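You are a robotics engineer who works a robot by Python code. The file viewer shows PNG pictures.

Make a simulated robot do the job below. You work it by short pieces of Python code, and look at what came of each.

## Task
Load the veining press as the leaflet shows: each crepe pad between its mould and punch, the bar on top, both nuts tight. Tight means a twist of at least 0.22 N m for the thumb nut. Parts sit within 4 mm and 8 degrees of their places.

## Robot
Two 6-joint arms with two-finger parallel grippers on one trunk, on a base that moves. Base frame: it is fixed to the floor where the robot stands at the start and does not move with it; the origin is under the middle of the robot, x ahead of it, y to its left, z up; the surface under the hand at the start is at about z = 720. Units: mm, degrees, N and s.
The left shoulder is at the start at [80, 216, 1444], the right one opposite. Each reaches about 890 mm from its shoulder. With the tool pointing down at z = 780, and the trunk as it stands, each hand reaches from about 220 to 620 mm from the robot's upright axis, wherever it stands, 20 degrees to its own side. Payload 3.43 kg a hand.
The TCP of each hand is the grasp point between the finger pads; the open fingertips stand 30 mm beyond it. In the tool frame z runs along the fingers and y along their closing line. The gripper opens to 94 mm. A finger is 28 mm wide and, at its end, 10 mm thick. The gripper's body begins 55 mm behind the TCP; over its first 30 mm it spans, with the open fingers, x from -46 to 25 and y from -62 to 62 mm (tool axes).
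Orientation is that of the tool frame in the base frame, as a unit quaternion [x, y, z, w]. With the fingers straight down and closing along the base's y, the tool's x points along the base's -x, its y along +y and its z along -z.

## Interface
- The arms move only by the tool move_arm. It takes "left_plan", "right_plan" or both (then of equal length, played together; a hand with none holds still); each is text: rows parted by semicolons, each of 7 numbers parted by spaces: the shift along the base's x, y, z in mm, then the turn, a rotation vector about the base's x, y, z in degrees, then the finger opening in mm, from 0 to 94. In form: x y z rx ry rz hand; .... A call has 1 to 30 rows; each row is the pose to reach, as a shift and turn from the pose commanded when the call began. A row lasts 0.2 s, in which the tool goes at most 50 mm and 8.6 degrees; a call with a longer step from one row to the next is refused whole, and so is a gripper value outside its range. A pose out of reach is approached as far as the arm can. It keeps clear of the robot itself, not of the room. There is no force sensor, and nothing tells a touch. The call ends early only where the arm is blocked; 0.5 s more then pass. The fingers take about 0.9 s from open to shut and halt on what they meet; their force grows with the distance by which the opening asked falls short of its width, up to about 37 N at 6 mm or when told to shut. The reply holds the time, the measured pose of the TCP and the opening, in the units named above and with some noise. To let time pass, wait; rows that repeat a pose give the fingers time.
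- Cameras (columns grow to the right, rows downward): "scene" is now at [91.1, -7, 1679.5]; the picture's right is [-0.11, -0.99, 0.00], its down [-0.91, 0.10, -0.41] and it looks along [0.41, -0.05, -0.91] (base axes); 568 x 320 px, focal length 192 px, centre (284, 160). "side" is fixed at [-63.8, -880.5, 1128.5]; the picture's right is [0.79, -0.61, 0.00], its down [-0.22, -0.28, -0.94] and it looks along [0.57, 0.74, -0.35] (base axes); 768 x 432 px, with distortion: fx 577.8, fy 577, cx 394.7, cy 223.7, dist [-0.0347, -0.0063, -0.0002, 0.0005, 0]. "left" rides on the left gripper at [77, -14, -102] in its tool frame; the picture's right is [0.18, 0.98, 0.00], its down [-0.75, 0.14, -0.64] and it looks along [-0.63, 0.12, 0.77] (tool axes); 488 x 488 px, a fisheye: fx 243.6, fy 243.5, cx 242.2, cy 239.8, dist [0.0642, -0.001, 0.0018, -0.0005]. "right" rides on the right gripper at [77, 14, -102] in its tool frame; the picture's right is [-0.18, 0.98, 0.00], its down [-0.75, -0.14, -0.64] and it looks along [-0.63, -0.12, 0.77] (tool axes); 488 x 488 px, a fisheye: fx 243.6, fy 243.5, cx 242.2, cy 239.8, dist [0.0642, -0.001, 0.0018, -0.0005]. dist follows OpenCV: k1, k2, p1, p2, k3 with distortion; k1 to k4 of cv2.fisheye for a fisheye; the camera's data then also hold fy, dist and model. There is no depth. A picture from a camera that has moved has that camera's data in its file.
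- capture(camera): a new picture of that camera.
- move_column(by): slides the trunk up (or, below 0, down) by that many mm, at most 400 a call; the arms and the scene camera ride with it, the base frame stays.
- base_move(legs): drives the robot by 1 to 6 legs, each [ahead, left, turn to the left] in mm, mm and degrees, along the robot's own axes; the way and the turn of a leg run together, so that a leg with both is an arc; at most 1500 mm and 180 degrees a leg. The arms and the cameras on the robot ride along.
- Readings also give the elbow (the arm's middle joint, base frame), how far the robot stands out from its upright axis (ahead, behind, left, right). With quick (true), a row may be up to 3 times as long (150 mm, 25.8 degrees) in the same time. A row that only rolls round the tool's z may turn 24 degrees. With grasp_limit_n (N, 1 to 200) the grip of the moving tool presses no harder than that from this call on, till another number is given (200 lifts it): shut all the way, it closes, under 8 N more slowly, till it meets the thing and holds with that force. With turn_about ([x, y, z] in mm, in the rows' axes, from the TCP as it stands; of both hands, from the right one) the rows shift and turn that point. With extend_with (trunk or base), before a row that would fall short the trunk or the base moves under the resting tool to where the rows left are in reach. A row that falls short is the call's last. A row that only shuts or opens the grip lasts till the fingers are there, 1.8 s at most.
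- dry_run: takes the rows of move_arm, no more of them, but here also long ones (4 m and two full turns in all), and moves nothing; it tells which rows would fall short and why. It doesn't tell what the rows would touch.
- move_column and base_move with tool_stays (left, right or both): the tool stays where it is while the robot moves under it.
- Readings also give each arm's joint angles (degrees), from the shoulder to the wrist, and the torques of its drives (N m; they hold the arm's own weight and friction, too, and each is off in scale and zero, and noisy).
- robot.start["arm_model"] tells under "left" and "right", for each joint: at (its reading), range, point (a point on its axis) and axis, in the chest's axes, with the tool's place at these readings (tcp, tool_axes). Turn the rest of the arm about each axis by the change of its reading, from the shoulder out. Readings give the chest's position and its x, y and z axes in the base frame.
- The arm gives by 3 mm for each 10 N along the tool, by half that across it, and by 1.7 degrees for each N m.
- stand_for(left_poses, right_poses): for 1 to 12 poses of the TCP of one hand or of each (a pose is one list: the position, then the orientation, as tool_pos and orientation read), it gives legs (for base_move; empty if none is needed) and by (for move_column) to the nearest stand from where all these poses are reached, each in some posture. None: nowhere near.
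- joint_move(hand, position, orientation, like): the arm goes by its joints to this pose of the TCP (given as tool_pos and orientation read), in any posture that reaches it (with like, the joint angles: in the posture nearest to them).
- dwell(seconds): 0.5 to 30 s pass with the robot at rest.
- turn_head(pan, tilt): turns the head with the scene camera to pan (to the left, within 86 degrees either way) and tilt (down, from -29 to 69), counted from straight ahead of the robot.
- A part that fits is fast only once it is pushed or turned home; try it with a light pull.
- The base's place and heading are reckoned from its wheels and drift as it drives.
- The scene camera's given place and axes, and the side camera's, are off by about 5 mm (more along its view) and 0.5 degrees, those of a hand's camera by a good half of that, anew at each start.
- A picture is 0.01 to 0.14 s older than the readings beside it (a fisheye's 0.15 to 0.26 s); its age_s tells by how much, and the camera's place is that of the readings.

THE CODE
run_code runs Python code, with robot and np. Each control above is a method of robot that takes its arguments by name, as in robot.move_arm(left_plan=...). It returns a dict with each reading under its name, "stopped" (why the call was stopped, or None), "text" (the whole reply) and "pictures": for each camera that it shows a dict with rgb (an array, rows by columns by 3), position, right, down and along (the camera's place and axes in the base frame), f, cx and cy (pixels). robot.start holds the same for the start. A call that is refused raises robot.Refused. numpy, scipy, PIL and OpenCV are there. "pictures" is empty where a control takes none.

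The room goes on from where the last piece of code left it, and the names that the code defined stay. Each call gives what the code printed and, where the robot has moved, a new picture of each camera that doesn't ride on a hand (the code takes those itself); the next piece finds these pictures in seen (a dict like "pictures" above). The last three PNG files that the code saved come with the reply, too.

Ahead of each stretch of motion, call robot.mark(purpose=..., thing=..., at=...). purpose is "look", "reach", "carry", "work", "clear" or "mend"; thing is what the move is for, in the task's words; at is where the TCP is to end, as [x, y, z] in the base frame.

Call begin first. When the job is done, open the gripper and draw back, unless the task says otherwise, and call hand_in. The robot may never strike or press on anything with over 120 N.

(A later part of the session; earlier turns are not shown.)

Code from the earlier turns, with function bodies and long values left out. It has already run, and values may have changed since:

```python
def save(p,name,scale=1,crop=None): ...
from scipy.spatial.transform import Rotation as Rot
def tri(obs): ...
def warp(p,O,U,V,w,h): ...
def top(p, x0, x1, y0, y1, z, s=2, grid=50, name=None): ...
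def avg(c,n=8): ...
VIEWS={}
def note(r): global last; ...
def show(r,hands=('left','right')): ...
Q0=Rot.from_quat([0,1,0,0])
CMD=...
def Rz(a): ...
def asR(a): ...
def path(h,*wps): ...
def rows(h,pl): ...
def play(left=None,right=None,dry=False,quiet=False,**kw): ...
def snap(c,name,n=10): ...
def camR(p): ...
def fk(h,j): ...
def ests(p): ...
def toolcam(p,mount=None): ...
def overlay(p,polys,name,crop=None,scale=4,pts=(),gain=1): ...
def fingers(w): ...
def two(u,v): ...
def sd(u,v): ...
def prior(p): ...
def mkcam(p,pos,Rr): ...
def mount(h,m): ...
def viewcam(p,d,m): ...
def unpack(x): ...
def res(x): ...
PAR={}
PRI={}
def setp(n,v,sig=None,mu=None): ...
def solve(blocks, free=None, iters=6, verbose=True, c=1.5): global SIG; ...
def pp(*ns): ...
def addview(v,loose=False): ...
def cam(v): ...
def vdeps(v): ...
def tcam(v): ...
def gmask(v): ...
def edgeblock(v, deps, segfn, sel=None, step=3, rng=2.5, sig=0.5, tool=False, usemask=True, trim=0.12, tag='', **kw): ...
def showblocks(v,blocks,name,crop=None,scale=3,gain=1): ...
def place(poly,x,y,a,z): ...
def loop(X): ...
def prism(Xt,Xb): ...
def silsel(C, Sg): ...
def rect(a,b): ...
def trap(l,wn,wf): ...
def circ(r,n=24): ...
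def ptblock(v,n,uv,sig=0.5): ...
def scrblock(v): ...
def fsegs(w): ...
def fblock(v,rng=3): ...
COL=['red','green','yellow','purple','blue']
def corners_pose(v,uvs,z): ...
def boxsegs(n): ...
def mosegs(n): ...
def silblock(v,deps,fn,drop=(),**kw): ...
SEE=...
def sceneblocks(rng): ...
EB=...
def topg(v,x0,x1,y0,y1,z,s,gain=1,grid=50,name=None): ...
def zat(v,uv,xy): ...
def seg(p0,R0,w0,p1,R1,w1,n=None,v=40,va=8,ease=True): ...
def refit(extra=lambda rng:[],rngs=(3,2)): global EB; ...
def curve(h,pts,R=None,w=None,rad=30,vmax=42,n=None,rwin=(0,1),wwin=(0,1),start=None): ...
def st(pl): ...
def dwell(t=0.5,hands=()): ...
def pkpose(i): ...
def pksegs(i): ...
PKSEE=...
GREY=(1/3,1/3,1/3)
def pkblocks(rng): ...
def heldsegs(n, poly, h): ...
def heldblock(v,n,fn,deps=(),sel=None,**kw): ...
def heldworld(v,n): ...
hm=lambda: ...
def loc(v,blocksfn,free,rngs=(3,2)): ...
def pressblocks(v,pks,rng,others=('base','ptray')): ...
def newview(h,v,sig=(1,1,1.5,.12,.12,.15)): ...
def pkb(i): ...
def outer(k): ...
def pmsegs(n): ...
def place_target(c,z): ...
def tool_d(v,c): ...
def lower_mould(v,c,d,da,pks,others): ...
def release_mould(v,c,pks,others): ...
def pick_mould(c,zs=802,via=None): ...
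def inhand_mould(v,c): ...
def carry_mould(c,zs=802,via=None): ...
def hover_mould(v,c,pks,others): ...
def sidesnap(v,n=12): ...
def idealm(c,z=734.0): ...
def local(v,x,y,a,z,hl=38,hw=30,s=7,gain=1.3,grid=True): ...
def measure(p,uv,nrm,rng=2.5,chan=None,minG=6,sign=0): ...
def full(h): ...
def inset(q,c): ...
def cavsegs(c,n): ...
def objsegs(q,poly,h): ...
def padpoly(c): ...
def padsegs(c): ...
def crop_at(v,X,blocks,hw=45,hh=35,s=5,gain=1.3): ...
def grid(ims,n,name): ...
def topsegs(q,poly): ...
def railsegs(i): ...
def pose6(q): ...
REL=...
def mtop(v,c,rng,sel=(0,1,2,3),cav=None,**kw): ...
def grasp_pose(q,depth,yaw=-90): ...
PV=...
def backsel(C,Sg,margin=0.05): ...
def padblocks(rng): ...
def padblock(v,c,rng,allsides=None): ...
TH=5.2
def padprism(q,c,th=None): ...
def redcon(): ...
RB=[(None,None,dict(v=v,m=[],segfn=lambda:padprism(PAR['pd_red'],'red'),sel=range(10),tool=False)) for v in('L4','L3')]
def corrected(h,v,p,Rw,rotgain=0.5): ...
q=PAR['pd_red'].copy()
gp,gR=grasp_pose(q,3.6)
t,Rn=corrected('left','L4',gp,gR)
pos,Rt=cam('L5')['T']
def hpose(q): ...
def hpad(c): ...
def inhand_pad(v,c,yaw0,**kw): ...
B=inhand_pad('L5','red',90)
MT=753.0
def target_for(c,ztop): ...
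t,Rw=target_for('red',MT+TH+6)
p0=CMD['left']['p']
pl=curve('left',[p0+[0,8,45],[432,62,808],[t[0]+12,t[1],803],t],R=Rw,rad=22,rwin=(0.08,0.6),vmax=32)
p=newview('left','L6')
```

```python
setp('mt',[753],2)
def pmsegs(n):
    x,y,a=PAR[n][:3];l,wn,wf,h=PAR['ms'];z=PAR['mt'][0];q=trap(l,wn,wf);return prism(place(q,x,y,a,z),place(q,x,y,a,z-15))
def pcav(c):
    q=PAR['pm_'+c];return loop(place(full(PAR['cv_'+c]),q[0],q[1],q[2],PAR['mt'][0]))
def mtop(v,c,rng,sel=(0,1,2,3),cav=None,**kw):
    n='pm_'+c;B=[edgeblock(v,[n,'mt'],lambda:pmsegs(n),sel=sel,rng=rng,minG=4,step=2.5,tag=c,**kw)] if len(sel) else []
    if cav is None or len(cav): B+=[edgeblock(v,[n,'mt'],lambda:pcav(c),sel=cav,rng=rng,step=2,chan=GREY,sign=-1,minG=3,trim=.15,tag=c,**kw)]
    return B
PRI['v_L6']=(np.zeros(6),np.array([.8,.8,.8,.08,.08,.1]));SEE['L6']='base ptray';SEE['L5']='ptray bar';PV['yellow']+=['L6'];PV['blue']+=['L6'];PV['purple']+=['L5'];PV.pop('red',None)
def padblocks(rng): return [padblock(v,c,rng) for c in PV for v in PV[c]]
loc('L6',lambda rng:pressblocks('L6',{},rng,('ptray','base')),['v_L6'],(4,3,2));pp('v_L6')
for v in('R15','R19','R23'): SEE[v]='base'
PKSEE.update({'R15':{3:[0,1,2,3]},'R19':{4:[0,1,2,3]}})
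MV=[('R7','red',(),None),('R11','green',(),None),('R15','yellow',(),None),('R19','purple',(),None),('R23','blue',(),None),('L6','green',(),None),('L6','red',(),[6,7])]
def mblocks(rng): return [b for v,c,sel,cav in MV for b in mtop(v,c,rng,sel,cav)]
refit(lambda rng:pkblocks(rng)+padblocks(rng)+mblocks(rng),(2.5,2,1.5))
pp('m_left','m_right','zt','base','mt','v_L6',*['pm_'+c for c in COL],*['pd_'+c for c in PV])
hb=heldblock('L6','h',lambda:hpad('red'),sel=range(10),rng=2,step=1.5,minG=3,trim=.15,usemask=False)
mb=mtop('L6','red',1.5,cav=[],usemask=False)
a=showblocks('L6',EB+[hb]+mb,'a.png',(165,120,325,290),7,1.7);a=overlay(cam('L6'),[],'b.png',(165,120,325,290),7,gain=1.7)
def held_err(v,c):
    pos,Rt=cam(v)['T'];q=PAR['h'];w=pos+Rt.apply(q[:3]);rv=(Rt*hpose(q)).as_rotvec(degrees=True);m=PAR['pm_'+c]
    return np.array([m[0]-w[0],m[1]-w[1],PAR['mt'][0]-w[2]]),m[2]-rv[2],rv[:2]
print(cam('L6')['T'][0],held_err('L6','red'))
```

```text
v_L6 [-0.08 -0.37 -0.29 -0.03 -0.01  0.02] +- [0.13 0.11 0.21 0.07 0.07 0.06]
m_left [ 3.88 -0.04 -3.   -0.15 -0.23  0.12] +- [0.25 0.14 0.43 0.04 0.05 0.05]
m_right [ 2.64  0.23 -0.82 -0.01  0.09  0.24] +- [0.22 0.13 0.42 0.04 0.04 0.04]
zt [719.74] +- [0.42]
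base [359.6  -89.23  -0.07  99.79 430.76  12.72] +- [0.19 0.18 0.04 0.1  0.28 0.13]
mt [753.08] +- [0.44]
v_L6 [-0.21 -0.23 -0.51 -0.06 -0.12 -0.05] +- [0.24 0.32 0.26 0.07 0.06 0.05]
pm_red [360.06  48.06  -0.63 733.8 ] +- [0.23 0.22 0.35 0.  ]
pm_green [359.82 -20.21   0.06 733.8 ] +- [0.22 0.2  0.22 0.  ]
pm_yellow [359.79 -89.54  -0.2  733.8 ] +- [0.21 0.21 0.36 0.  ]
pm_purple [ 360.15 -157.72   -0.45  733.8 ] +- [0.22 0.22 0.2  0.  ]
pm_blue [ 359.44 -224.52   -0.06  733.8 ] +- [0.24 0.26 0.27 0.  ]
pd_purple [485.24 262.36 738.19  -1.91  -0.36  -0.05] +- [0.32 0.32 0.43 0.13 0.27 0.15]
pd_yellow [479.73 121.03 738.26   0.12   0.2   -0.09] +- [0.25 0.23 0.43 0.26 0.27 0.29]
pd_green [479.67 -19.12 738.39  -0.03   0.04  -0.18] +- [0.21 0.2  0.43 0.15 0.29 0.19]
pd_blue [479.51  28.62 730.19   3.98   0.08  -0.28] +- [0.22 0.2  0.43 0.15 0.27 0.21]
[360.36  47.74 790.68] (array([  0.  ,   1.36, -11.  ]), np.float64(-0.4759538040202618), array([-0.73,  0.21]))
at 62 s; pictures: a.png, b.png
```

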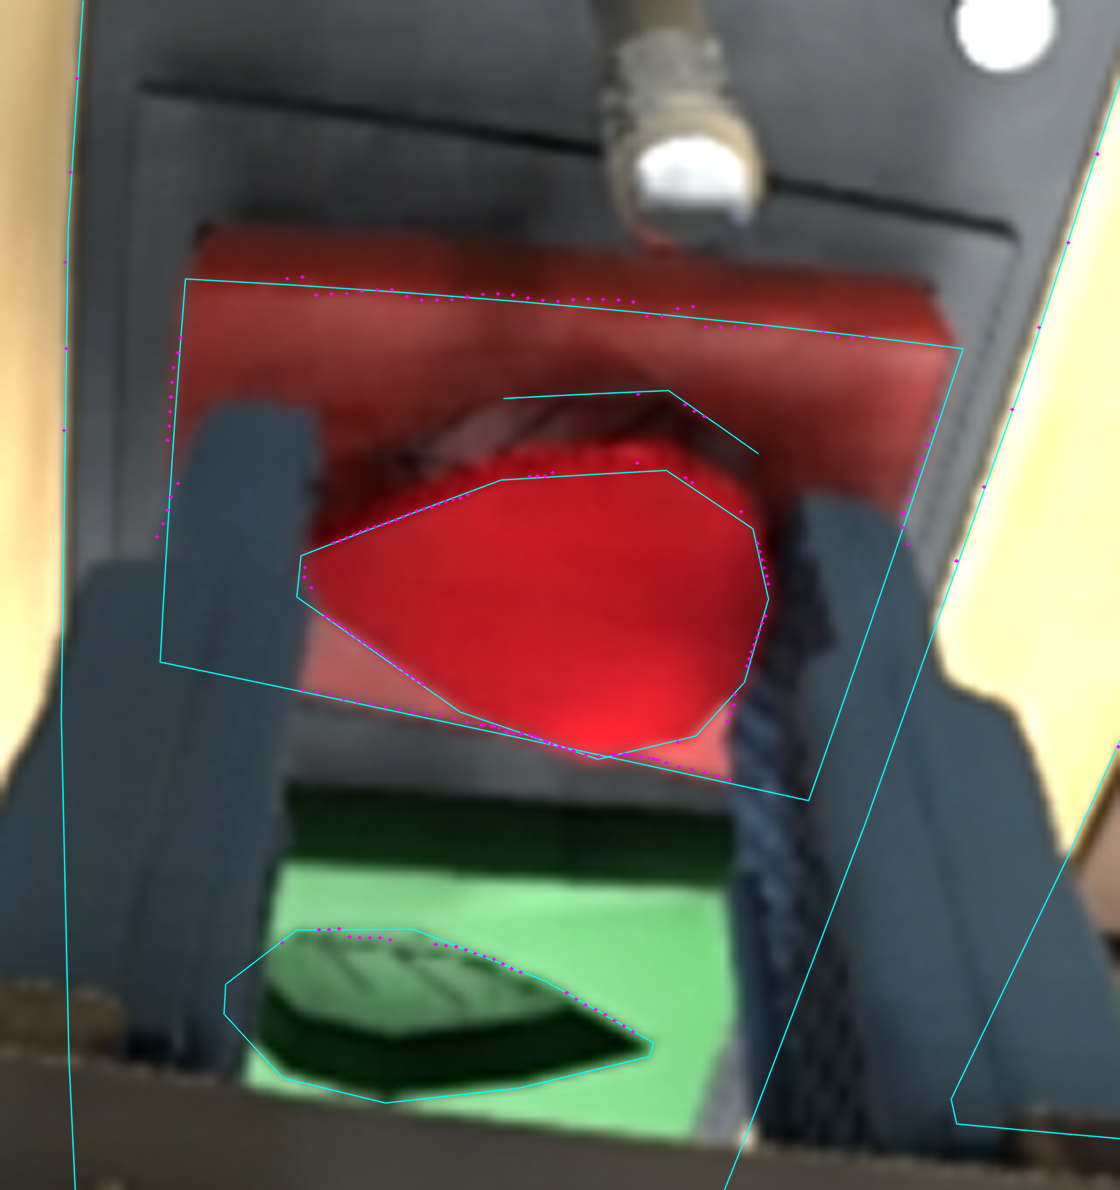

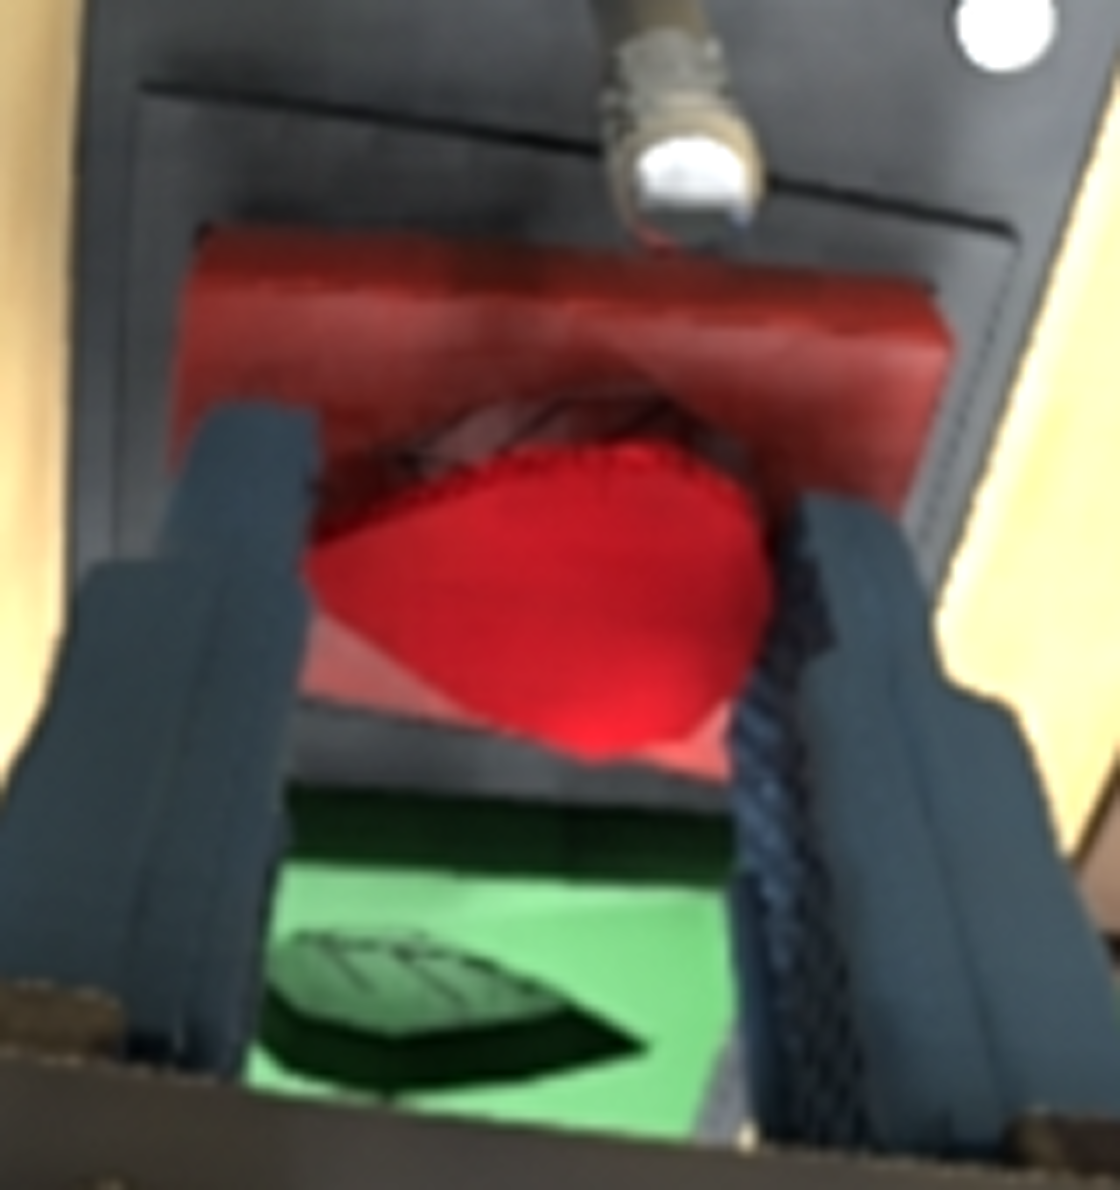

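```python
print(PAR['fing'],PAR['ptray'],PAR['scr'])
GAM=1.0
PAR['pd_red'][2]+=0.7;PRI['pd_red']=(PAR['pd_red'].copy(),PRI['pd_red'][1])
B=loc(None,lambda rng:[silblock(v,['pd_red'],lambda:padprism(PAR['pd_red'],'red'),rng=rng,step=1.5,minG=4,chan=(1,-1,0),trim=.15) for v in['L0','L1','L2','L3','D']]+[edgeblock('L4',['pd_red'],lambda:padprism(PAR['pd_red'],'red'),sel=range(10),rng=rng,step=1.5,minG=4,chan=(1,-1,0),trim=.15)]+[(['pd_red'],redcon,{})],['pd_red'],(2,1.5,1.5));pp('pd_red')
GAM=2.2
B=inhand_pad('L5','red',90)
print(held_err('L6','red'))
h5=PAR['h'].copy()
B=loc('L6',lambda rng:[heldblock('L6','h',lambda:hpad('red'),sel=[0,1,2,3,4,8],rng=rng,step=1.5,minG=3,trim=.15,usemask=False)],['h'],(2,1.5));pp('h');print(held_err('L6','red'))
pos,Rt=cam('L6')['T']
w=(Rt.apply(hpad('red').reshape(-1,3))+pos).reshape(-1,2,3)
a=overlay(cam('D6'),list(w[:20])+list(pmsegs('pm_red')[:4]),'a.png',(235,200,305,250),16,gain=1.5)
```

```text
[13.87 29.97  0.66] [479.96 121.27  -0.03  70.18 360.62   5.18] [ 23.99 -64.08  21.77  39.49]
pd_red [494.95 200.55 736.44  -1.39 -26.01   0.73] +- [0.05 0.04 0.05 0.27 0.26 0.23]
expected [-0.1   0.18 25.84] [ 0.39 -0.49 -0.2 ]
h [-0.85 -0.31 25.85 90.71  0.17 -0.88] +- [0.07 0.07 0.1  0.38 0.28 0.24]
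(array([  0.03,   1.11, -11.75]), np.float64(-0.4522784300957003), array([-0.76,  0.2 ]))
h [-0.75 -0.26 25.87 89.9   0.05 -0.39] +- [0.1  0.08 0.1  0.48 0.29 0.28]
(array([ -0.02,   1.01, -11.72]), np.float64(0.36084298844055895), array([-0.27,  0.07]))
at 62 s; pictures: a.png
```

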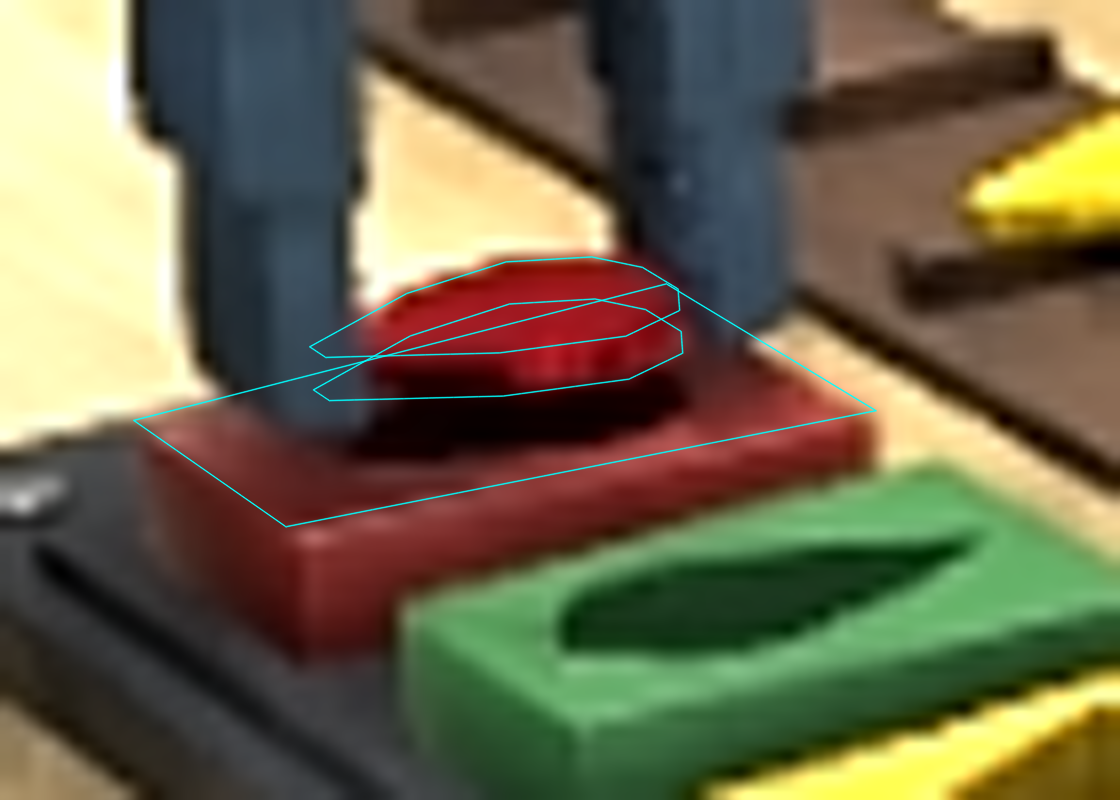

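```python
for v in VIEWS:
    if v[0]=='D' and v!='D': PAR['v_'+v][:]=PAR['v_D']
PAR['h'][:]=(PAR['h']+h5)/2
w=(Rt.apply(hpad('red').reshape(-1,3))+pos).reshape(-1,2,3)
fs=[Rt.apply(np.array(f,float))+pos for f in fingers(41.5)]
a=overlay(cam('D6'),list(w[:20])+[e for c in COL for e in list(pmsegs('pm_'+c)[:4])+list(pcav(c))]+fs,'a.png',(235,200,335,270),12,gain=1.5)
setp('dD',[0,0,0],[1e-4,1e-4,3])
sidesnap('D6b')
B=loc(None,lambda rng:[edgeblock('D6',['dD'],lambda c=c:pcav(c)+PAR['dD'],rng=rng,step=1.5,chan=GREY,sign=-1,minG=3) for c in COL[1:]],['dD'],(2,1.5));pp('dD')
```

```text
dD [0.   0.   0.09] +- [0.   0.   0.08]
at 62 s; pictures: a.png
```

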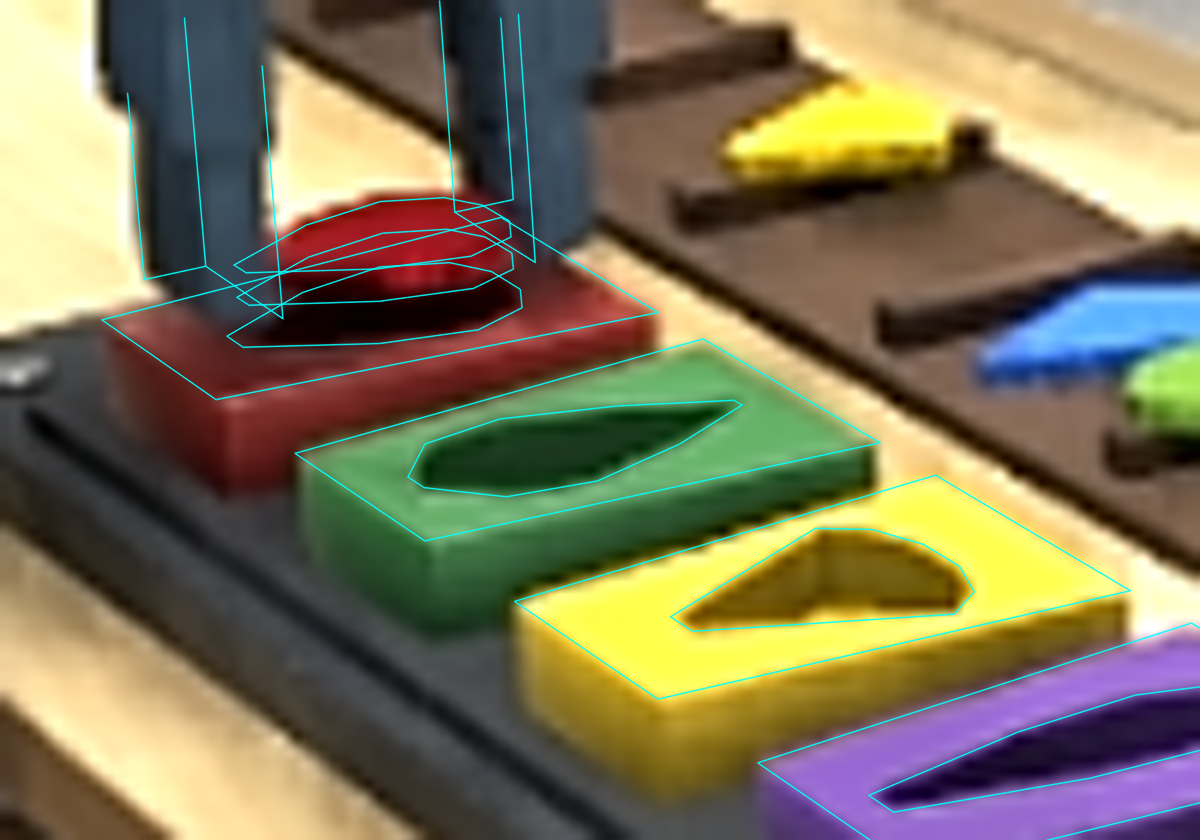

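```python
t=CMD['left']['p']+[0,0.7,-7.4]
robot.mark(purpose='carry',thing='red crepe pad',at=list(t))
r=play(left=path('left',dict(p=t,n=4),dict(n=1)))
p=newview('left','L7');sidesnap('D7')
B=loc('L7',lambda rng:pressblocks('L7',{},rng,('ptray','base'))+mtop('L7','green',rng,sel=()),['v_L7'],(3,2,2));pp('v_L7')
print(cam('L7')['T'][0],held_err('L7','red'))
hb=heldblock('L7','h',lambda:hpad('red'),sel=range(10),rng=2,step=1.5,minG=3,trim=.15,usemask=False)
a=showblocks('L7',B+[hb]+mtop('L7','red',1.5,usemask=False),'a.png',(180,140,310,250),8,1.9);a=overlay(cam('L7'),[],'b.png',(180,140,310,250),8,gain=2.2)
a=overlay(cam('D7'),[],'c.png',(235,200,305,250),14,gain=1.6)
```

```text
t 63.1 stopped None chest [-0.1, 1.0, 1333.5]
left [359.4, 49.9, 784.3] [  0.13   0.13 -90.81] w 41.5 j [-30.8, -4.7, 0.0, 104.9, -0.1, -100.3, -60.0] tq [1.13, 6.44, 0.38, 5.28, 0.25, 0.1, -0.18]
 cmd [360.3  49.2 783.4] [ -0.    -0.   -90.95] err [-0.9  0.7  0.9]
TEXT ["left joints allow a turn about the tool's z of: [110.0, -230.0]"]
v_L7 [ 0.18 -0.02 -0.44 -0.01  0.01 -0.03] +- [0.14 0.12 0.15 0.09 0.07 0.07]
[360.12  49.6  783.46] (array([ 0.23, -0.79, -4.51]), np.float64(-0.07458575898109843), array([-0.53,  0.09]))
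at 63 s; pictures: scene, side, a.png, b.png, c.png
```

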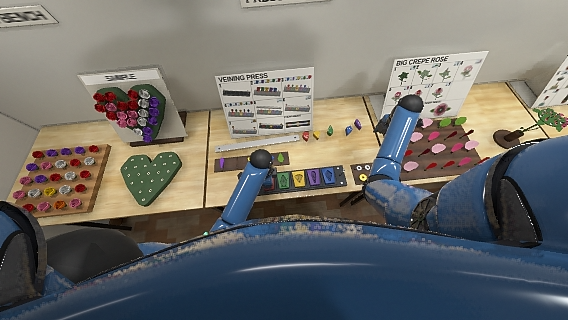

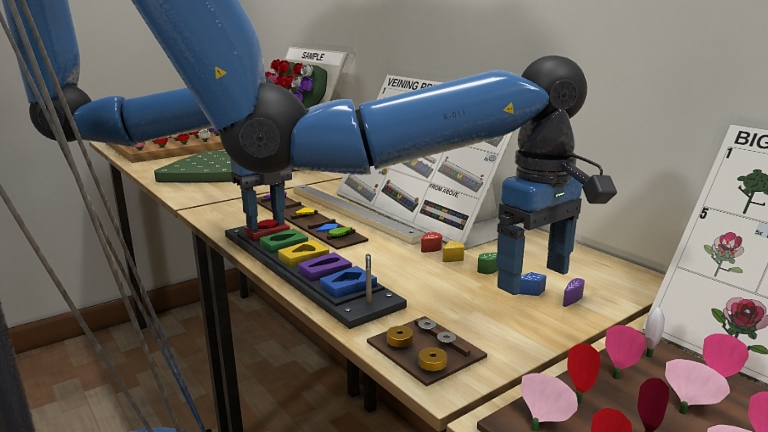

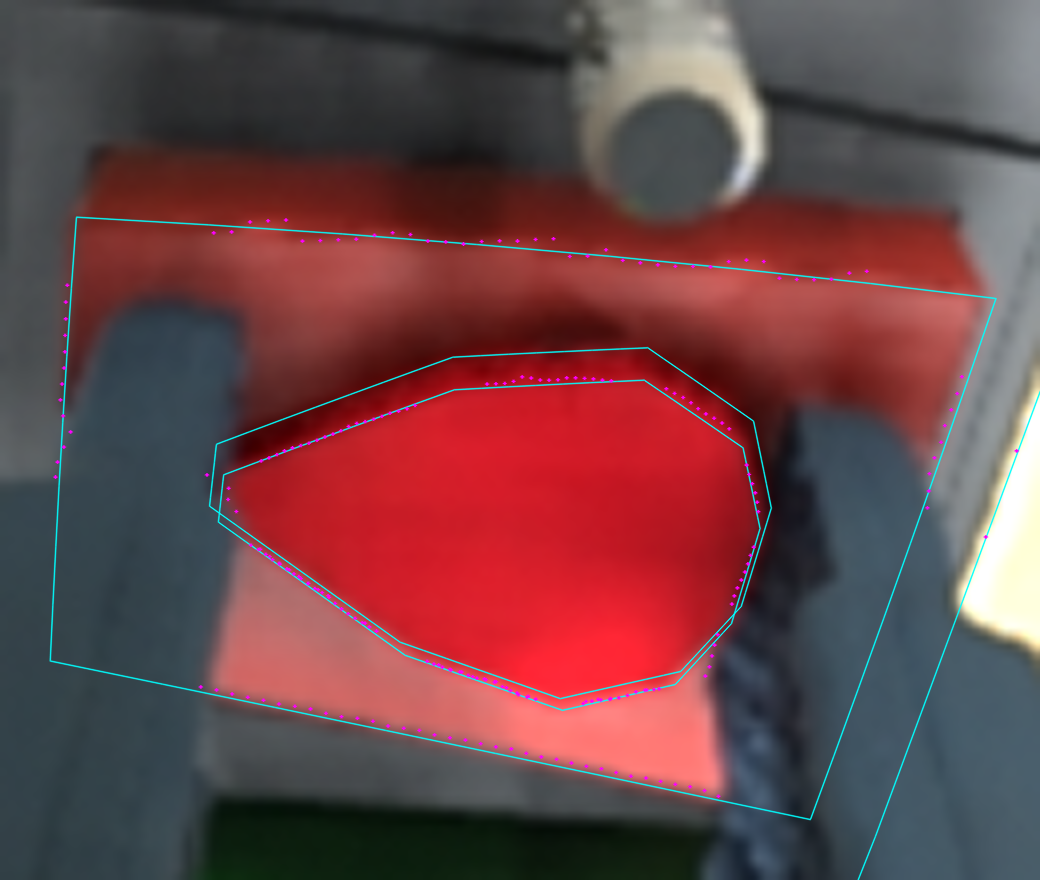

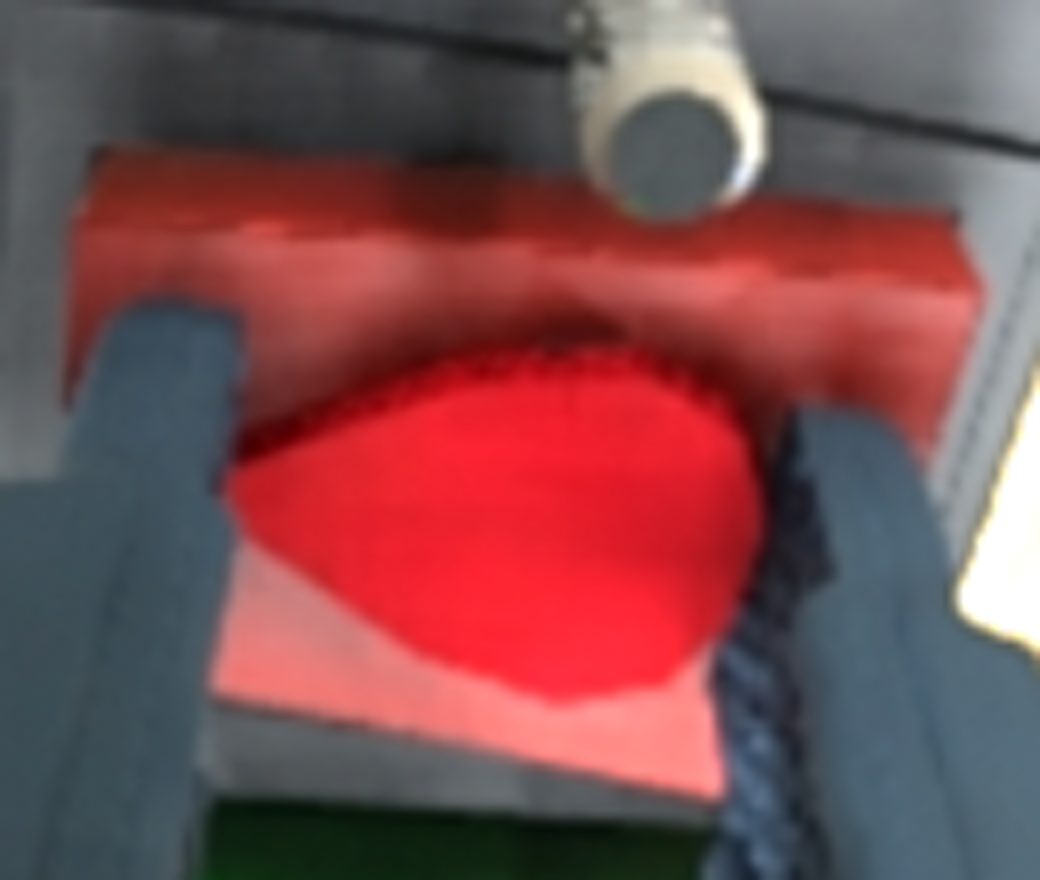

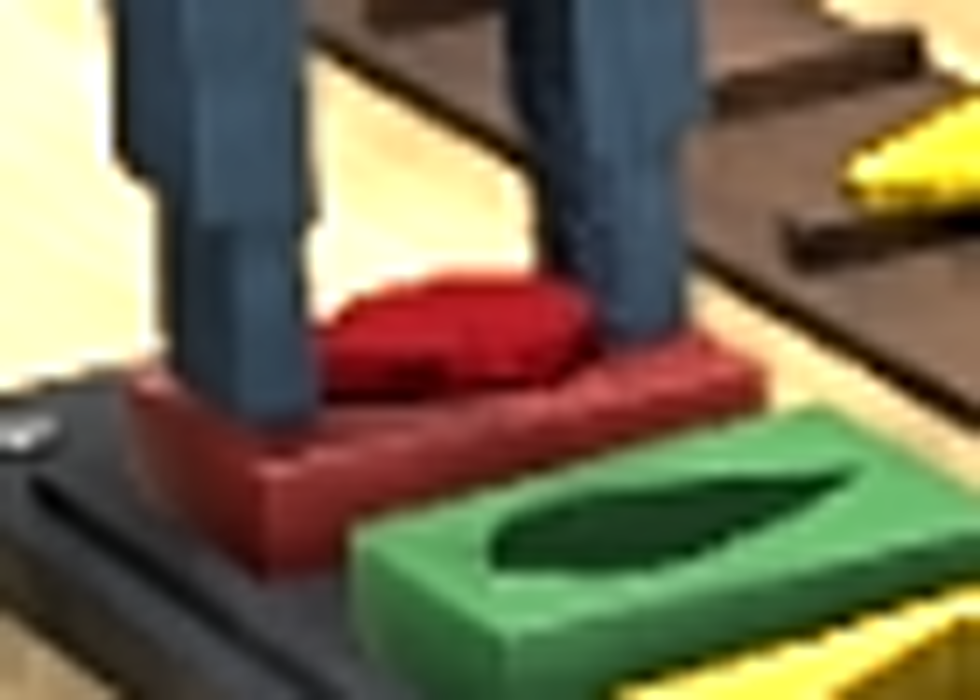

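```python
t=CMD['left']['p']+[0.1,-1.1,0]
r=play(left=path('left',dict(p=t,n=1),dict(n=2)))
p=newview('left','L8')
B=loc('L8',lambda rng:pressblocks('L8',{},rng,('ptray','base'))+mtop('L8','green',rng,sel=()),['v_L8'],(3,2,2));pp('v_L8')
print(cam('L8')['T'][0],held_err('L8','red'))
a=overlay(cam('L8'),[],'b.png',(180,140,310,250),8,gain=2.2)
```

```text
t 63.8 stopped None chest [0.1, 1.1, 1333.4]
left [360.8, 47.4, 783.4] [  0.13   0.13 -90.81] w 41.5 j [-31.0, -4.6, 0.0, 104.9, -0.1, -100.3, -59.9] tq [0.96, 6.8, 0.51, 5.23, 0.46, 0.13, -0.17]
 cmd [360.4  48.1 783.4] [ -0.    -0.   -90.95] err [ 0.4 -0.7  0. ]
TEXT ["left joints allow a turn about the tool's z of: [110.0, -230.0]"]
v_L8 [-0.13  0.8  -0.14 -0.02 -0.04  0.02] +- [0.14 0.12 0.14 0.09 0.07 0.07]
[360.38  48.83 783.6 ] (array([-0.05, -0.02, -4.65]), np.float64(-0.1067188472450733), array([-0.54,  0.07]))
at 64 s; pictures: scene, side, b.png
```

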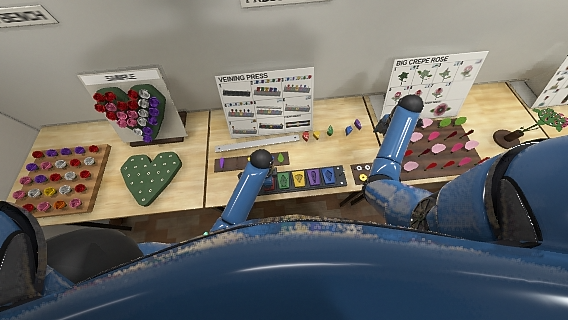

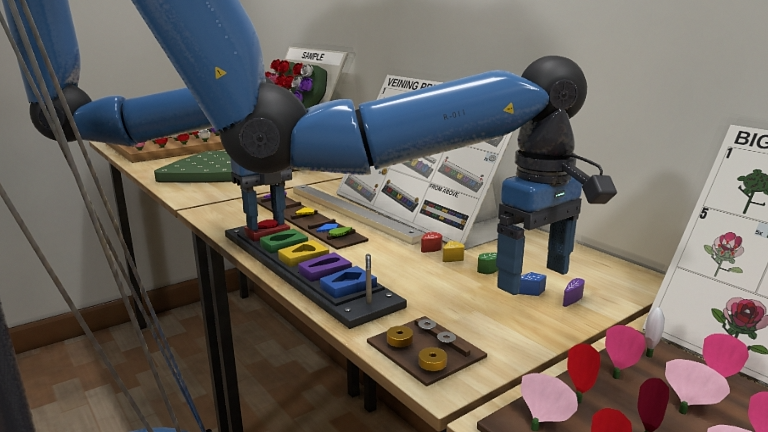

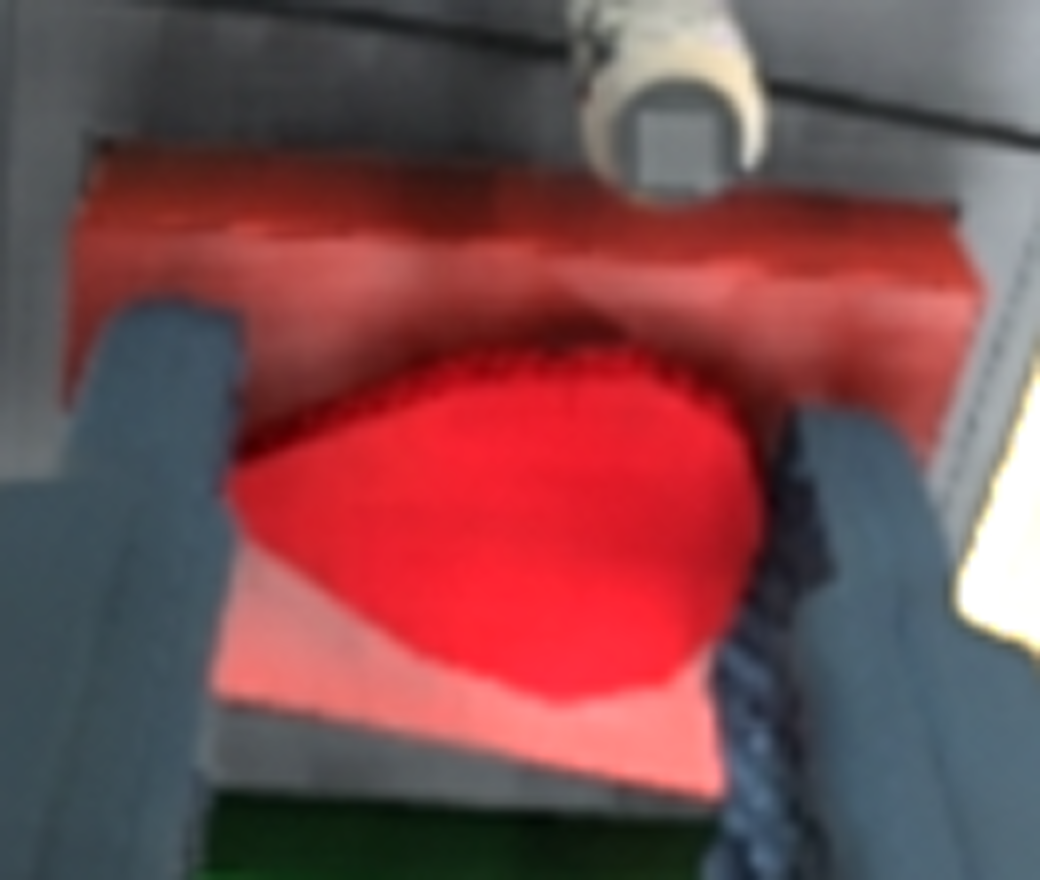

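```python
t=CMD['left']['p']+[0,0,1.8]
r=play(left=path('left',dict(p=t,n=1),dict(p=t+[0,-0.6,0],n=1),dict(n=2)))
p=newview('left','L9')
B=loc('L9',lambda rng:pressblocks('L9',{},rng,('ptray','base'))+mtop('L9','green',rng,sel=()),['v_L9'],(3,2,2));pp('v_L9')
def refit_mould(v,c,sel=(0,1,2,3)):
    n='pm_'+c;PRI[n]=(PAR[n].copy(),np.array([1,1,.4,1e-4]));B=loc(v,lambda rng:mtop(v,c,rng,sel=sel,cav=[],usemask=True),[n],(2.5,1.5));pp(n);return B
for v in('L6','L7','L8','L9'): B=refit_mould(v,'red');print(v,cam(v)['T'][0],held_err(v,'red'))
a=overlay(cam('L9'),[],'b.png',(180,140,310,250),8,gain=2.2)
```

```text
t 64.7 stopped None chest [0.4, 0.9, 1333.4]
left [360.4, 48.5, 784.7] [  0.13   0.38 -90.81] w 41.5 j [-30.9, -4.6, 0.0, 104.9, -0.1, -100.6, -59.9] tq [1.26, 8.12, 0.3, 6.0, 0.26, -0.01, -0.13]
 cmd [360.4  47.5 785.2] [ -0.    -0.   -90.95] err [ 0.   1.  -0.5]
TEXT ["left joints allow a turn about the tool's z of: [110.0, -230.0]"]
v_L9 [ 0.16  0.29 -0.78 -0.02 -0.1  -0.01] +- [0.14 0.12 0.13 0.09 0.07 0.07]
pm_red [359.73  48.43  -0.45 733.8 ] +- [0.1  0.06 0.21 0.  ]
L6 [360.36  47.74 790.68] (array([ -0.32,   1.43, -11.74]), np.float64(0.12992957801551797), array([-0.51,  0.14]))
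pm_red [359.85  48.5   -0.23 733.8 ] +- [0.1  0.06 0.2  0.  ]
L7 [360.12  49.6  783.46] (array([ 0.02, -0.36, -4.51]), np.float64(0.3236717766101809), array([-0.53,  0.09]))
pm_red [360.14  47.57  -0.01 733.8 ] +- [0.11 0.06 0.2  0.  ]
L8 [360.38  48.83 783.6 ] (array([ 0.03, -0.51, -4.65]), np.float64(0.5050018647277392), array([-0.54,  0.07]))
pm_red [360.18  47.52   0.26 733.8 ] +- [0.1  0.06 0.21 0.  ]
L9 [360.47  48.6  784.16] (array([ 0.03, -0.37, -5.22]), np.float64(0.7963446135641084), array([-0.43,  0.18]))
at 65 s; pictures: scene, side, b.png
```

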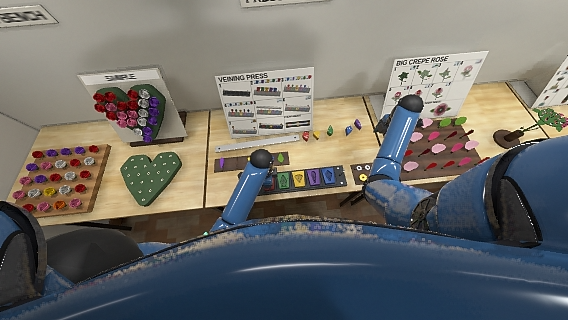

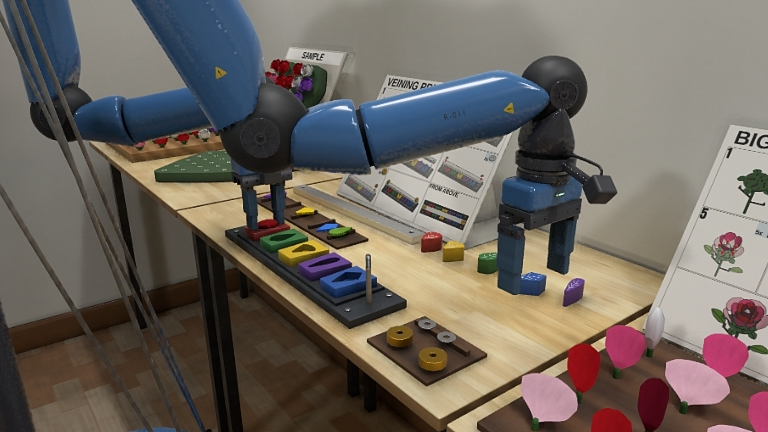

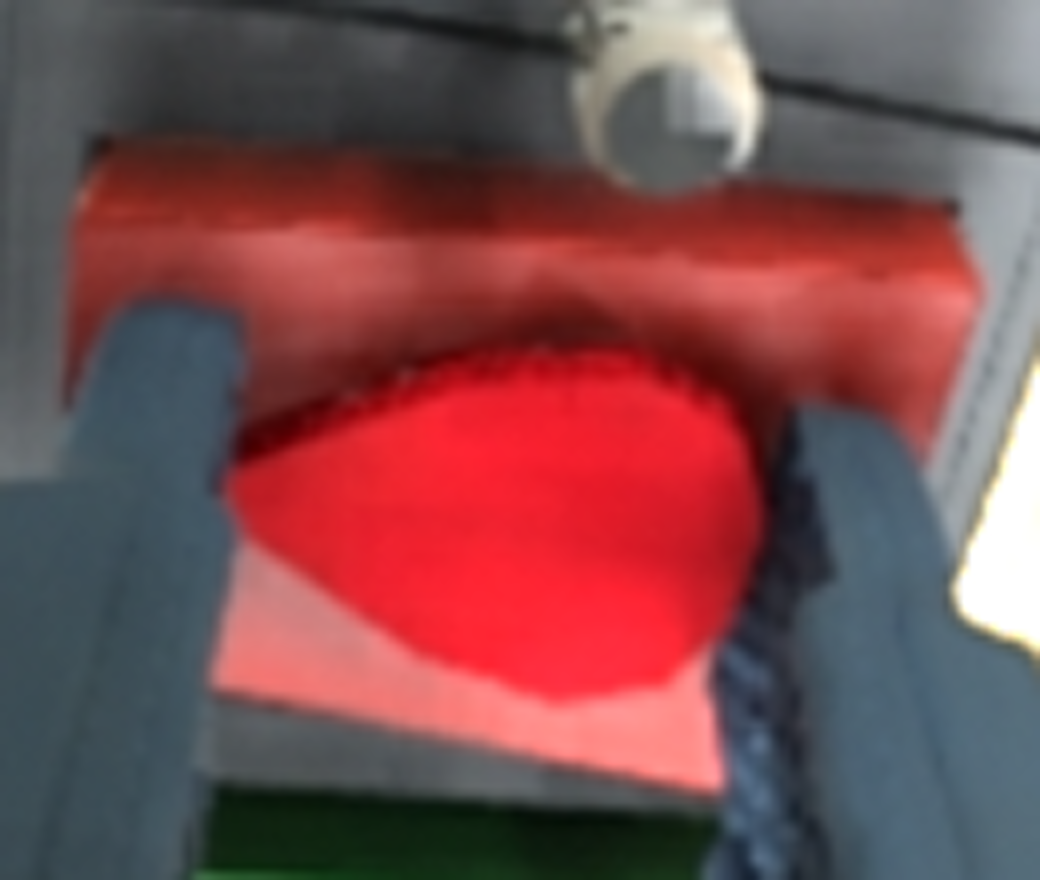

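```python
robot.mark(purpose='clear',thing='red crepe pad',at=list(CMD['left']['p']))
r=play(left=path('left',dict(w=50,n=1),dict(n=1)))
p=newview('left','L10');sidesnap('D10')
a=overlay(cam('L10'),[],'b.png',(180,140,310,250),8,gain=2.0)
a=overlay(cam('D10'),[],'c.png',(235,200,305,250),14,gain=1.6)
```

```text
t 65.7 stopped None chest [0.4, 0.9, 1333.4]
left [360.6, 48.4, 784.5] [  0.13   0.38 -90.81] w 50.4 j [-30.9, -4.5, 0.0, 104.9, -0.1, -100.6, -59.9] tq [1.32, 7.48, 0.27, 6.21, 0.21, -0.03, -0.16]
 cmd [360.4  47.5 785.2] [ -0.    -0.   -90.95] err [ 0.2  0.9 -0.7]
TEXT ["left joints allow a turn about the tool's z of: [110.0, -230.0]"]
at 66 s; pictures: scene, side, b.png, c.png
```

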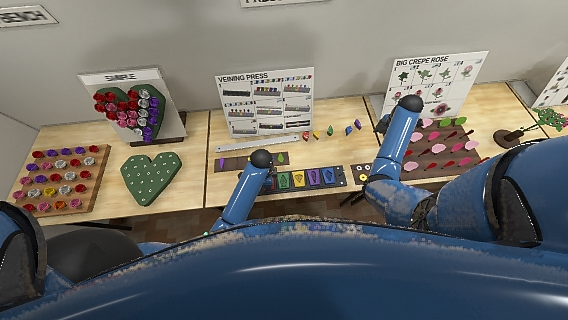

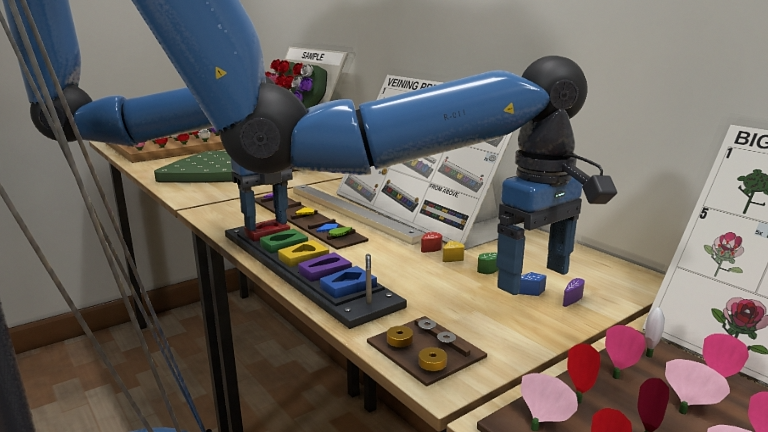

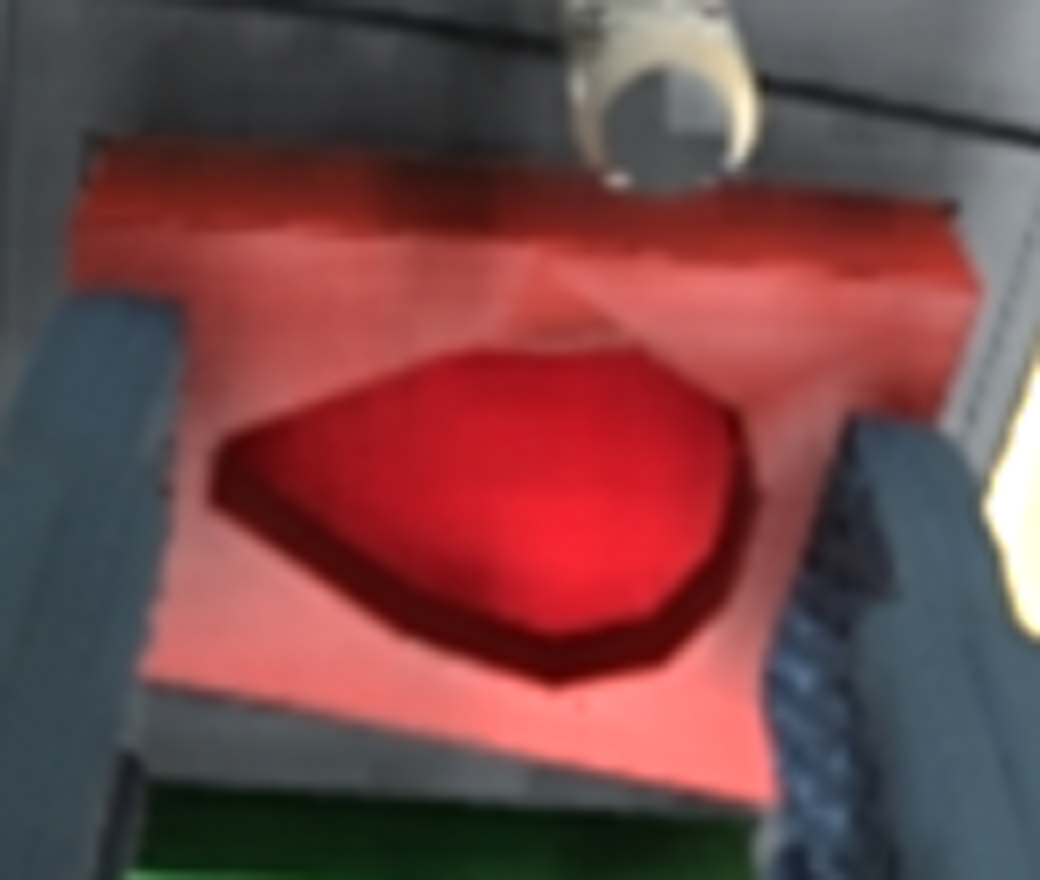

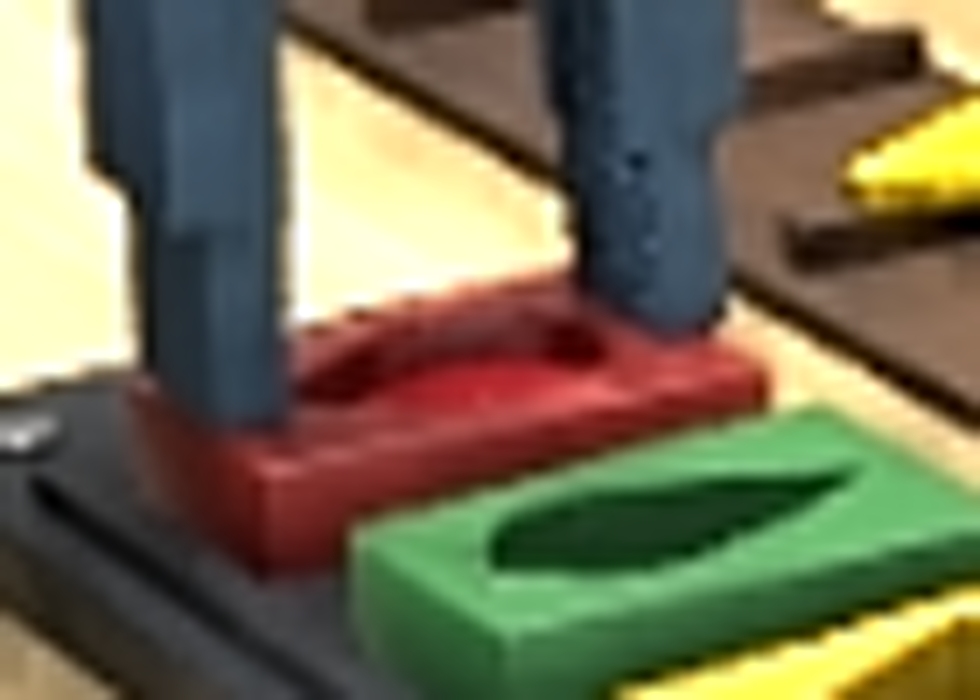

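```python
def padlen(c): q=padpoly(c);return q[:,0].min(),q[:,0].max()
def pick_pad(h,c,v,yaw,refs,zs=803,via=(),depth=4.2,others=('ptray',),lift=None):
    q=PAR['pd_'+c].copy();q[4:]=0;a,b=padlen(c)
    gp,gR=grasp_pose(q,depth,yaw);gp=gp+Rz(q[3]).apply([(a+b)/2,0,0]);p0=CMD[h]['p']
    robot.mark(purpose='reach',thing=c+' crepe pad',at=list(gp))
    pl=curve(h,[[p0[0],p0[1],lift or zs],*via,[gp[0],gp[1],gp[2]+32],gp+[0,0,2]],R=gR,w=b-a+9,rad=20,rwin=(0.1,0.8),wwin=(0.05,0.6),vmax=36)
    pl+=[(gp,gR,pl[-1][2])]*2+[(gp,gR,0)]*3
    r=play(**{h:pl},grasp_limit_n=10);print('length',b-a)
    newview(h,v)
    B=loc(v,lambda rng:pressblocks(v,{},rng,others)+[padblock(v,k,rng) for k in refs],['v_'+v],(4,3,2));pp('v_'+v);print(cam(v)['T'][0],gp)
    B+=inhand_pad(v,c,-yaw)
    showblocks(v,B,'a.png',(90,10,420,280),3.8,1.5)
pick_pad('left','green','L11',-90,['blue'],others=('ptray','base'))
```

```text
t 73.2 stopped None chest [-2.2, -0.4, 1332.6]
left [476.1, -20.0, 764.8] [  0.13  -0.25 -89.92] w 53.1 j [-30.7, 17.2, 0.0, 74.1, 0.1, -91.2, -59.2] tq [3.54, 14.99, 0.38, 5.27, -0.6, 1.05, -0.18]
 cmd [479.8 -19.1 764.2] [  0.     0.   -90.03] err [-3.7 -0.9  0.6]
TEXT ["left joints allow a turn about the tool's z of: [110.0, -230.0]"]
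length 49.553140810225685
v_L11 [-0.78  0.07 -0.44  0.01 -0.04  0.04] +- [0.09 0.06 0.11 0.07 0.07 0.06]
[476.49 -19.67 763.59] [479.8  -19.12 764.19]
expected [ 0.59  3.08 25.22] [0.03 0.13 0.16]
h [ 0.68  1.3  25.2  90.04  0.05  0.04] +- [0.07 0.07 0.1  0.3  0.28 0.24]
at 73 s; pictures: scene, side, a.png
```

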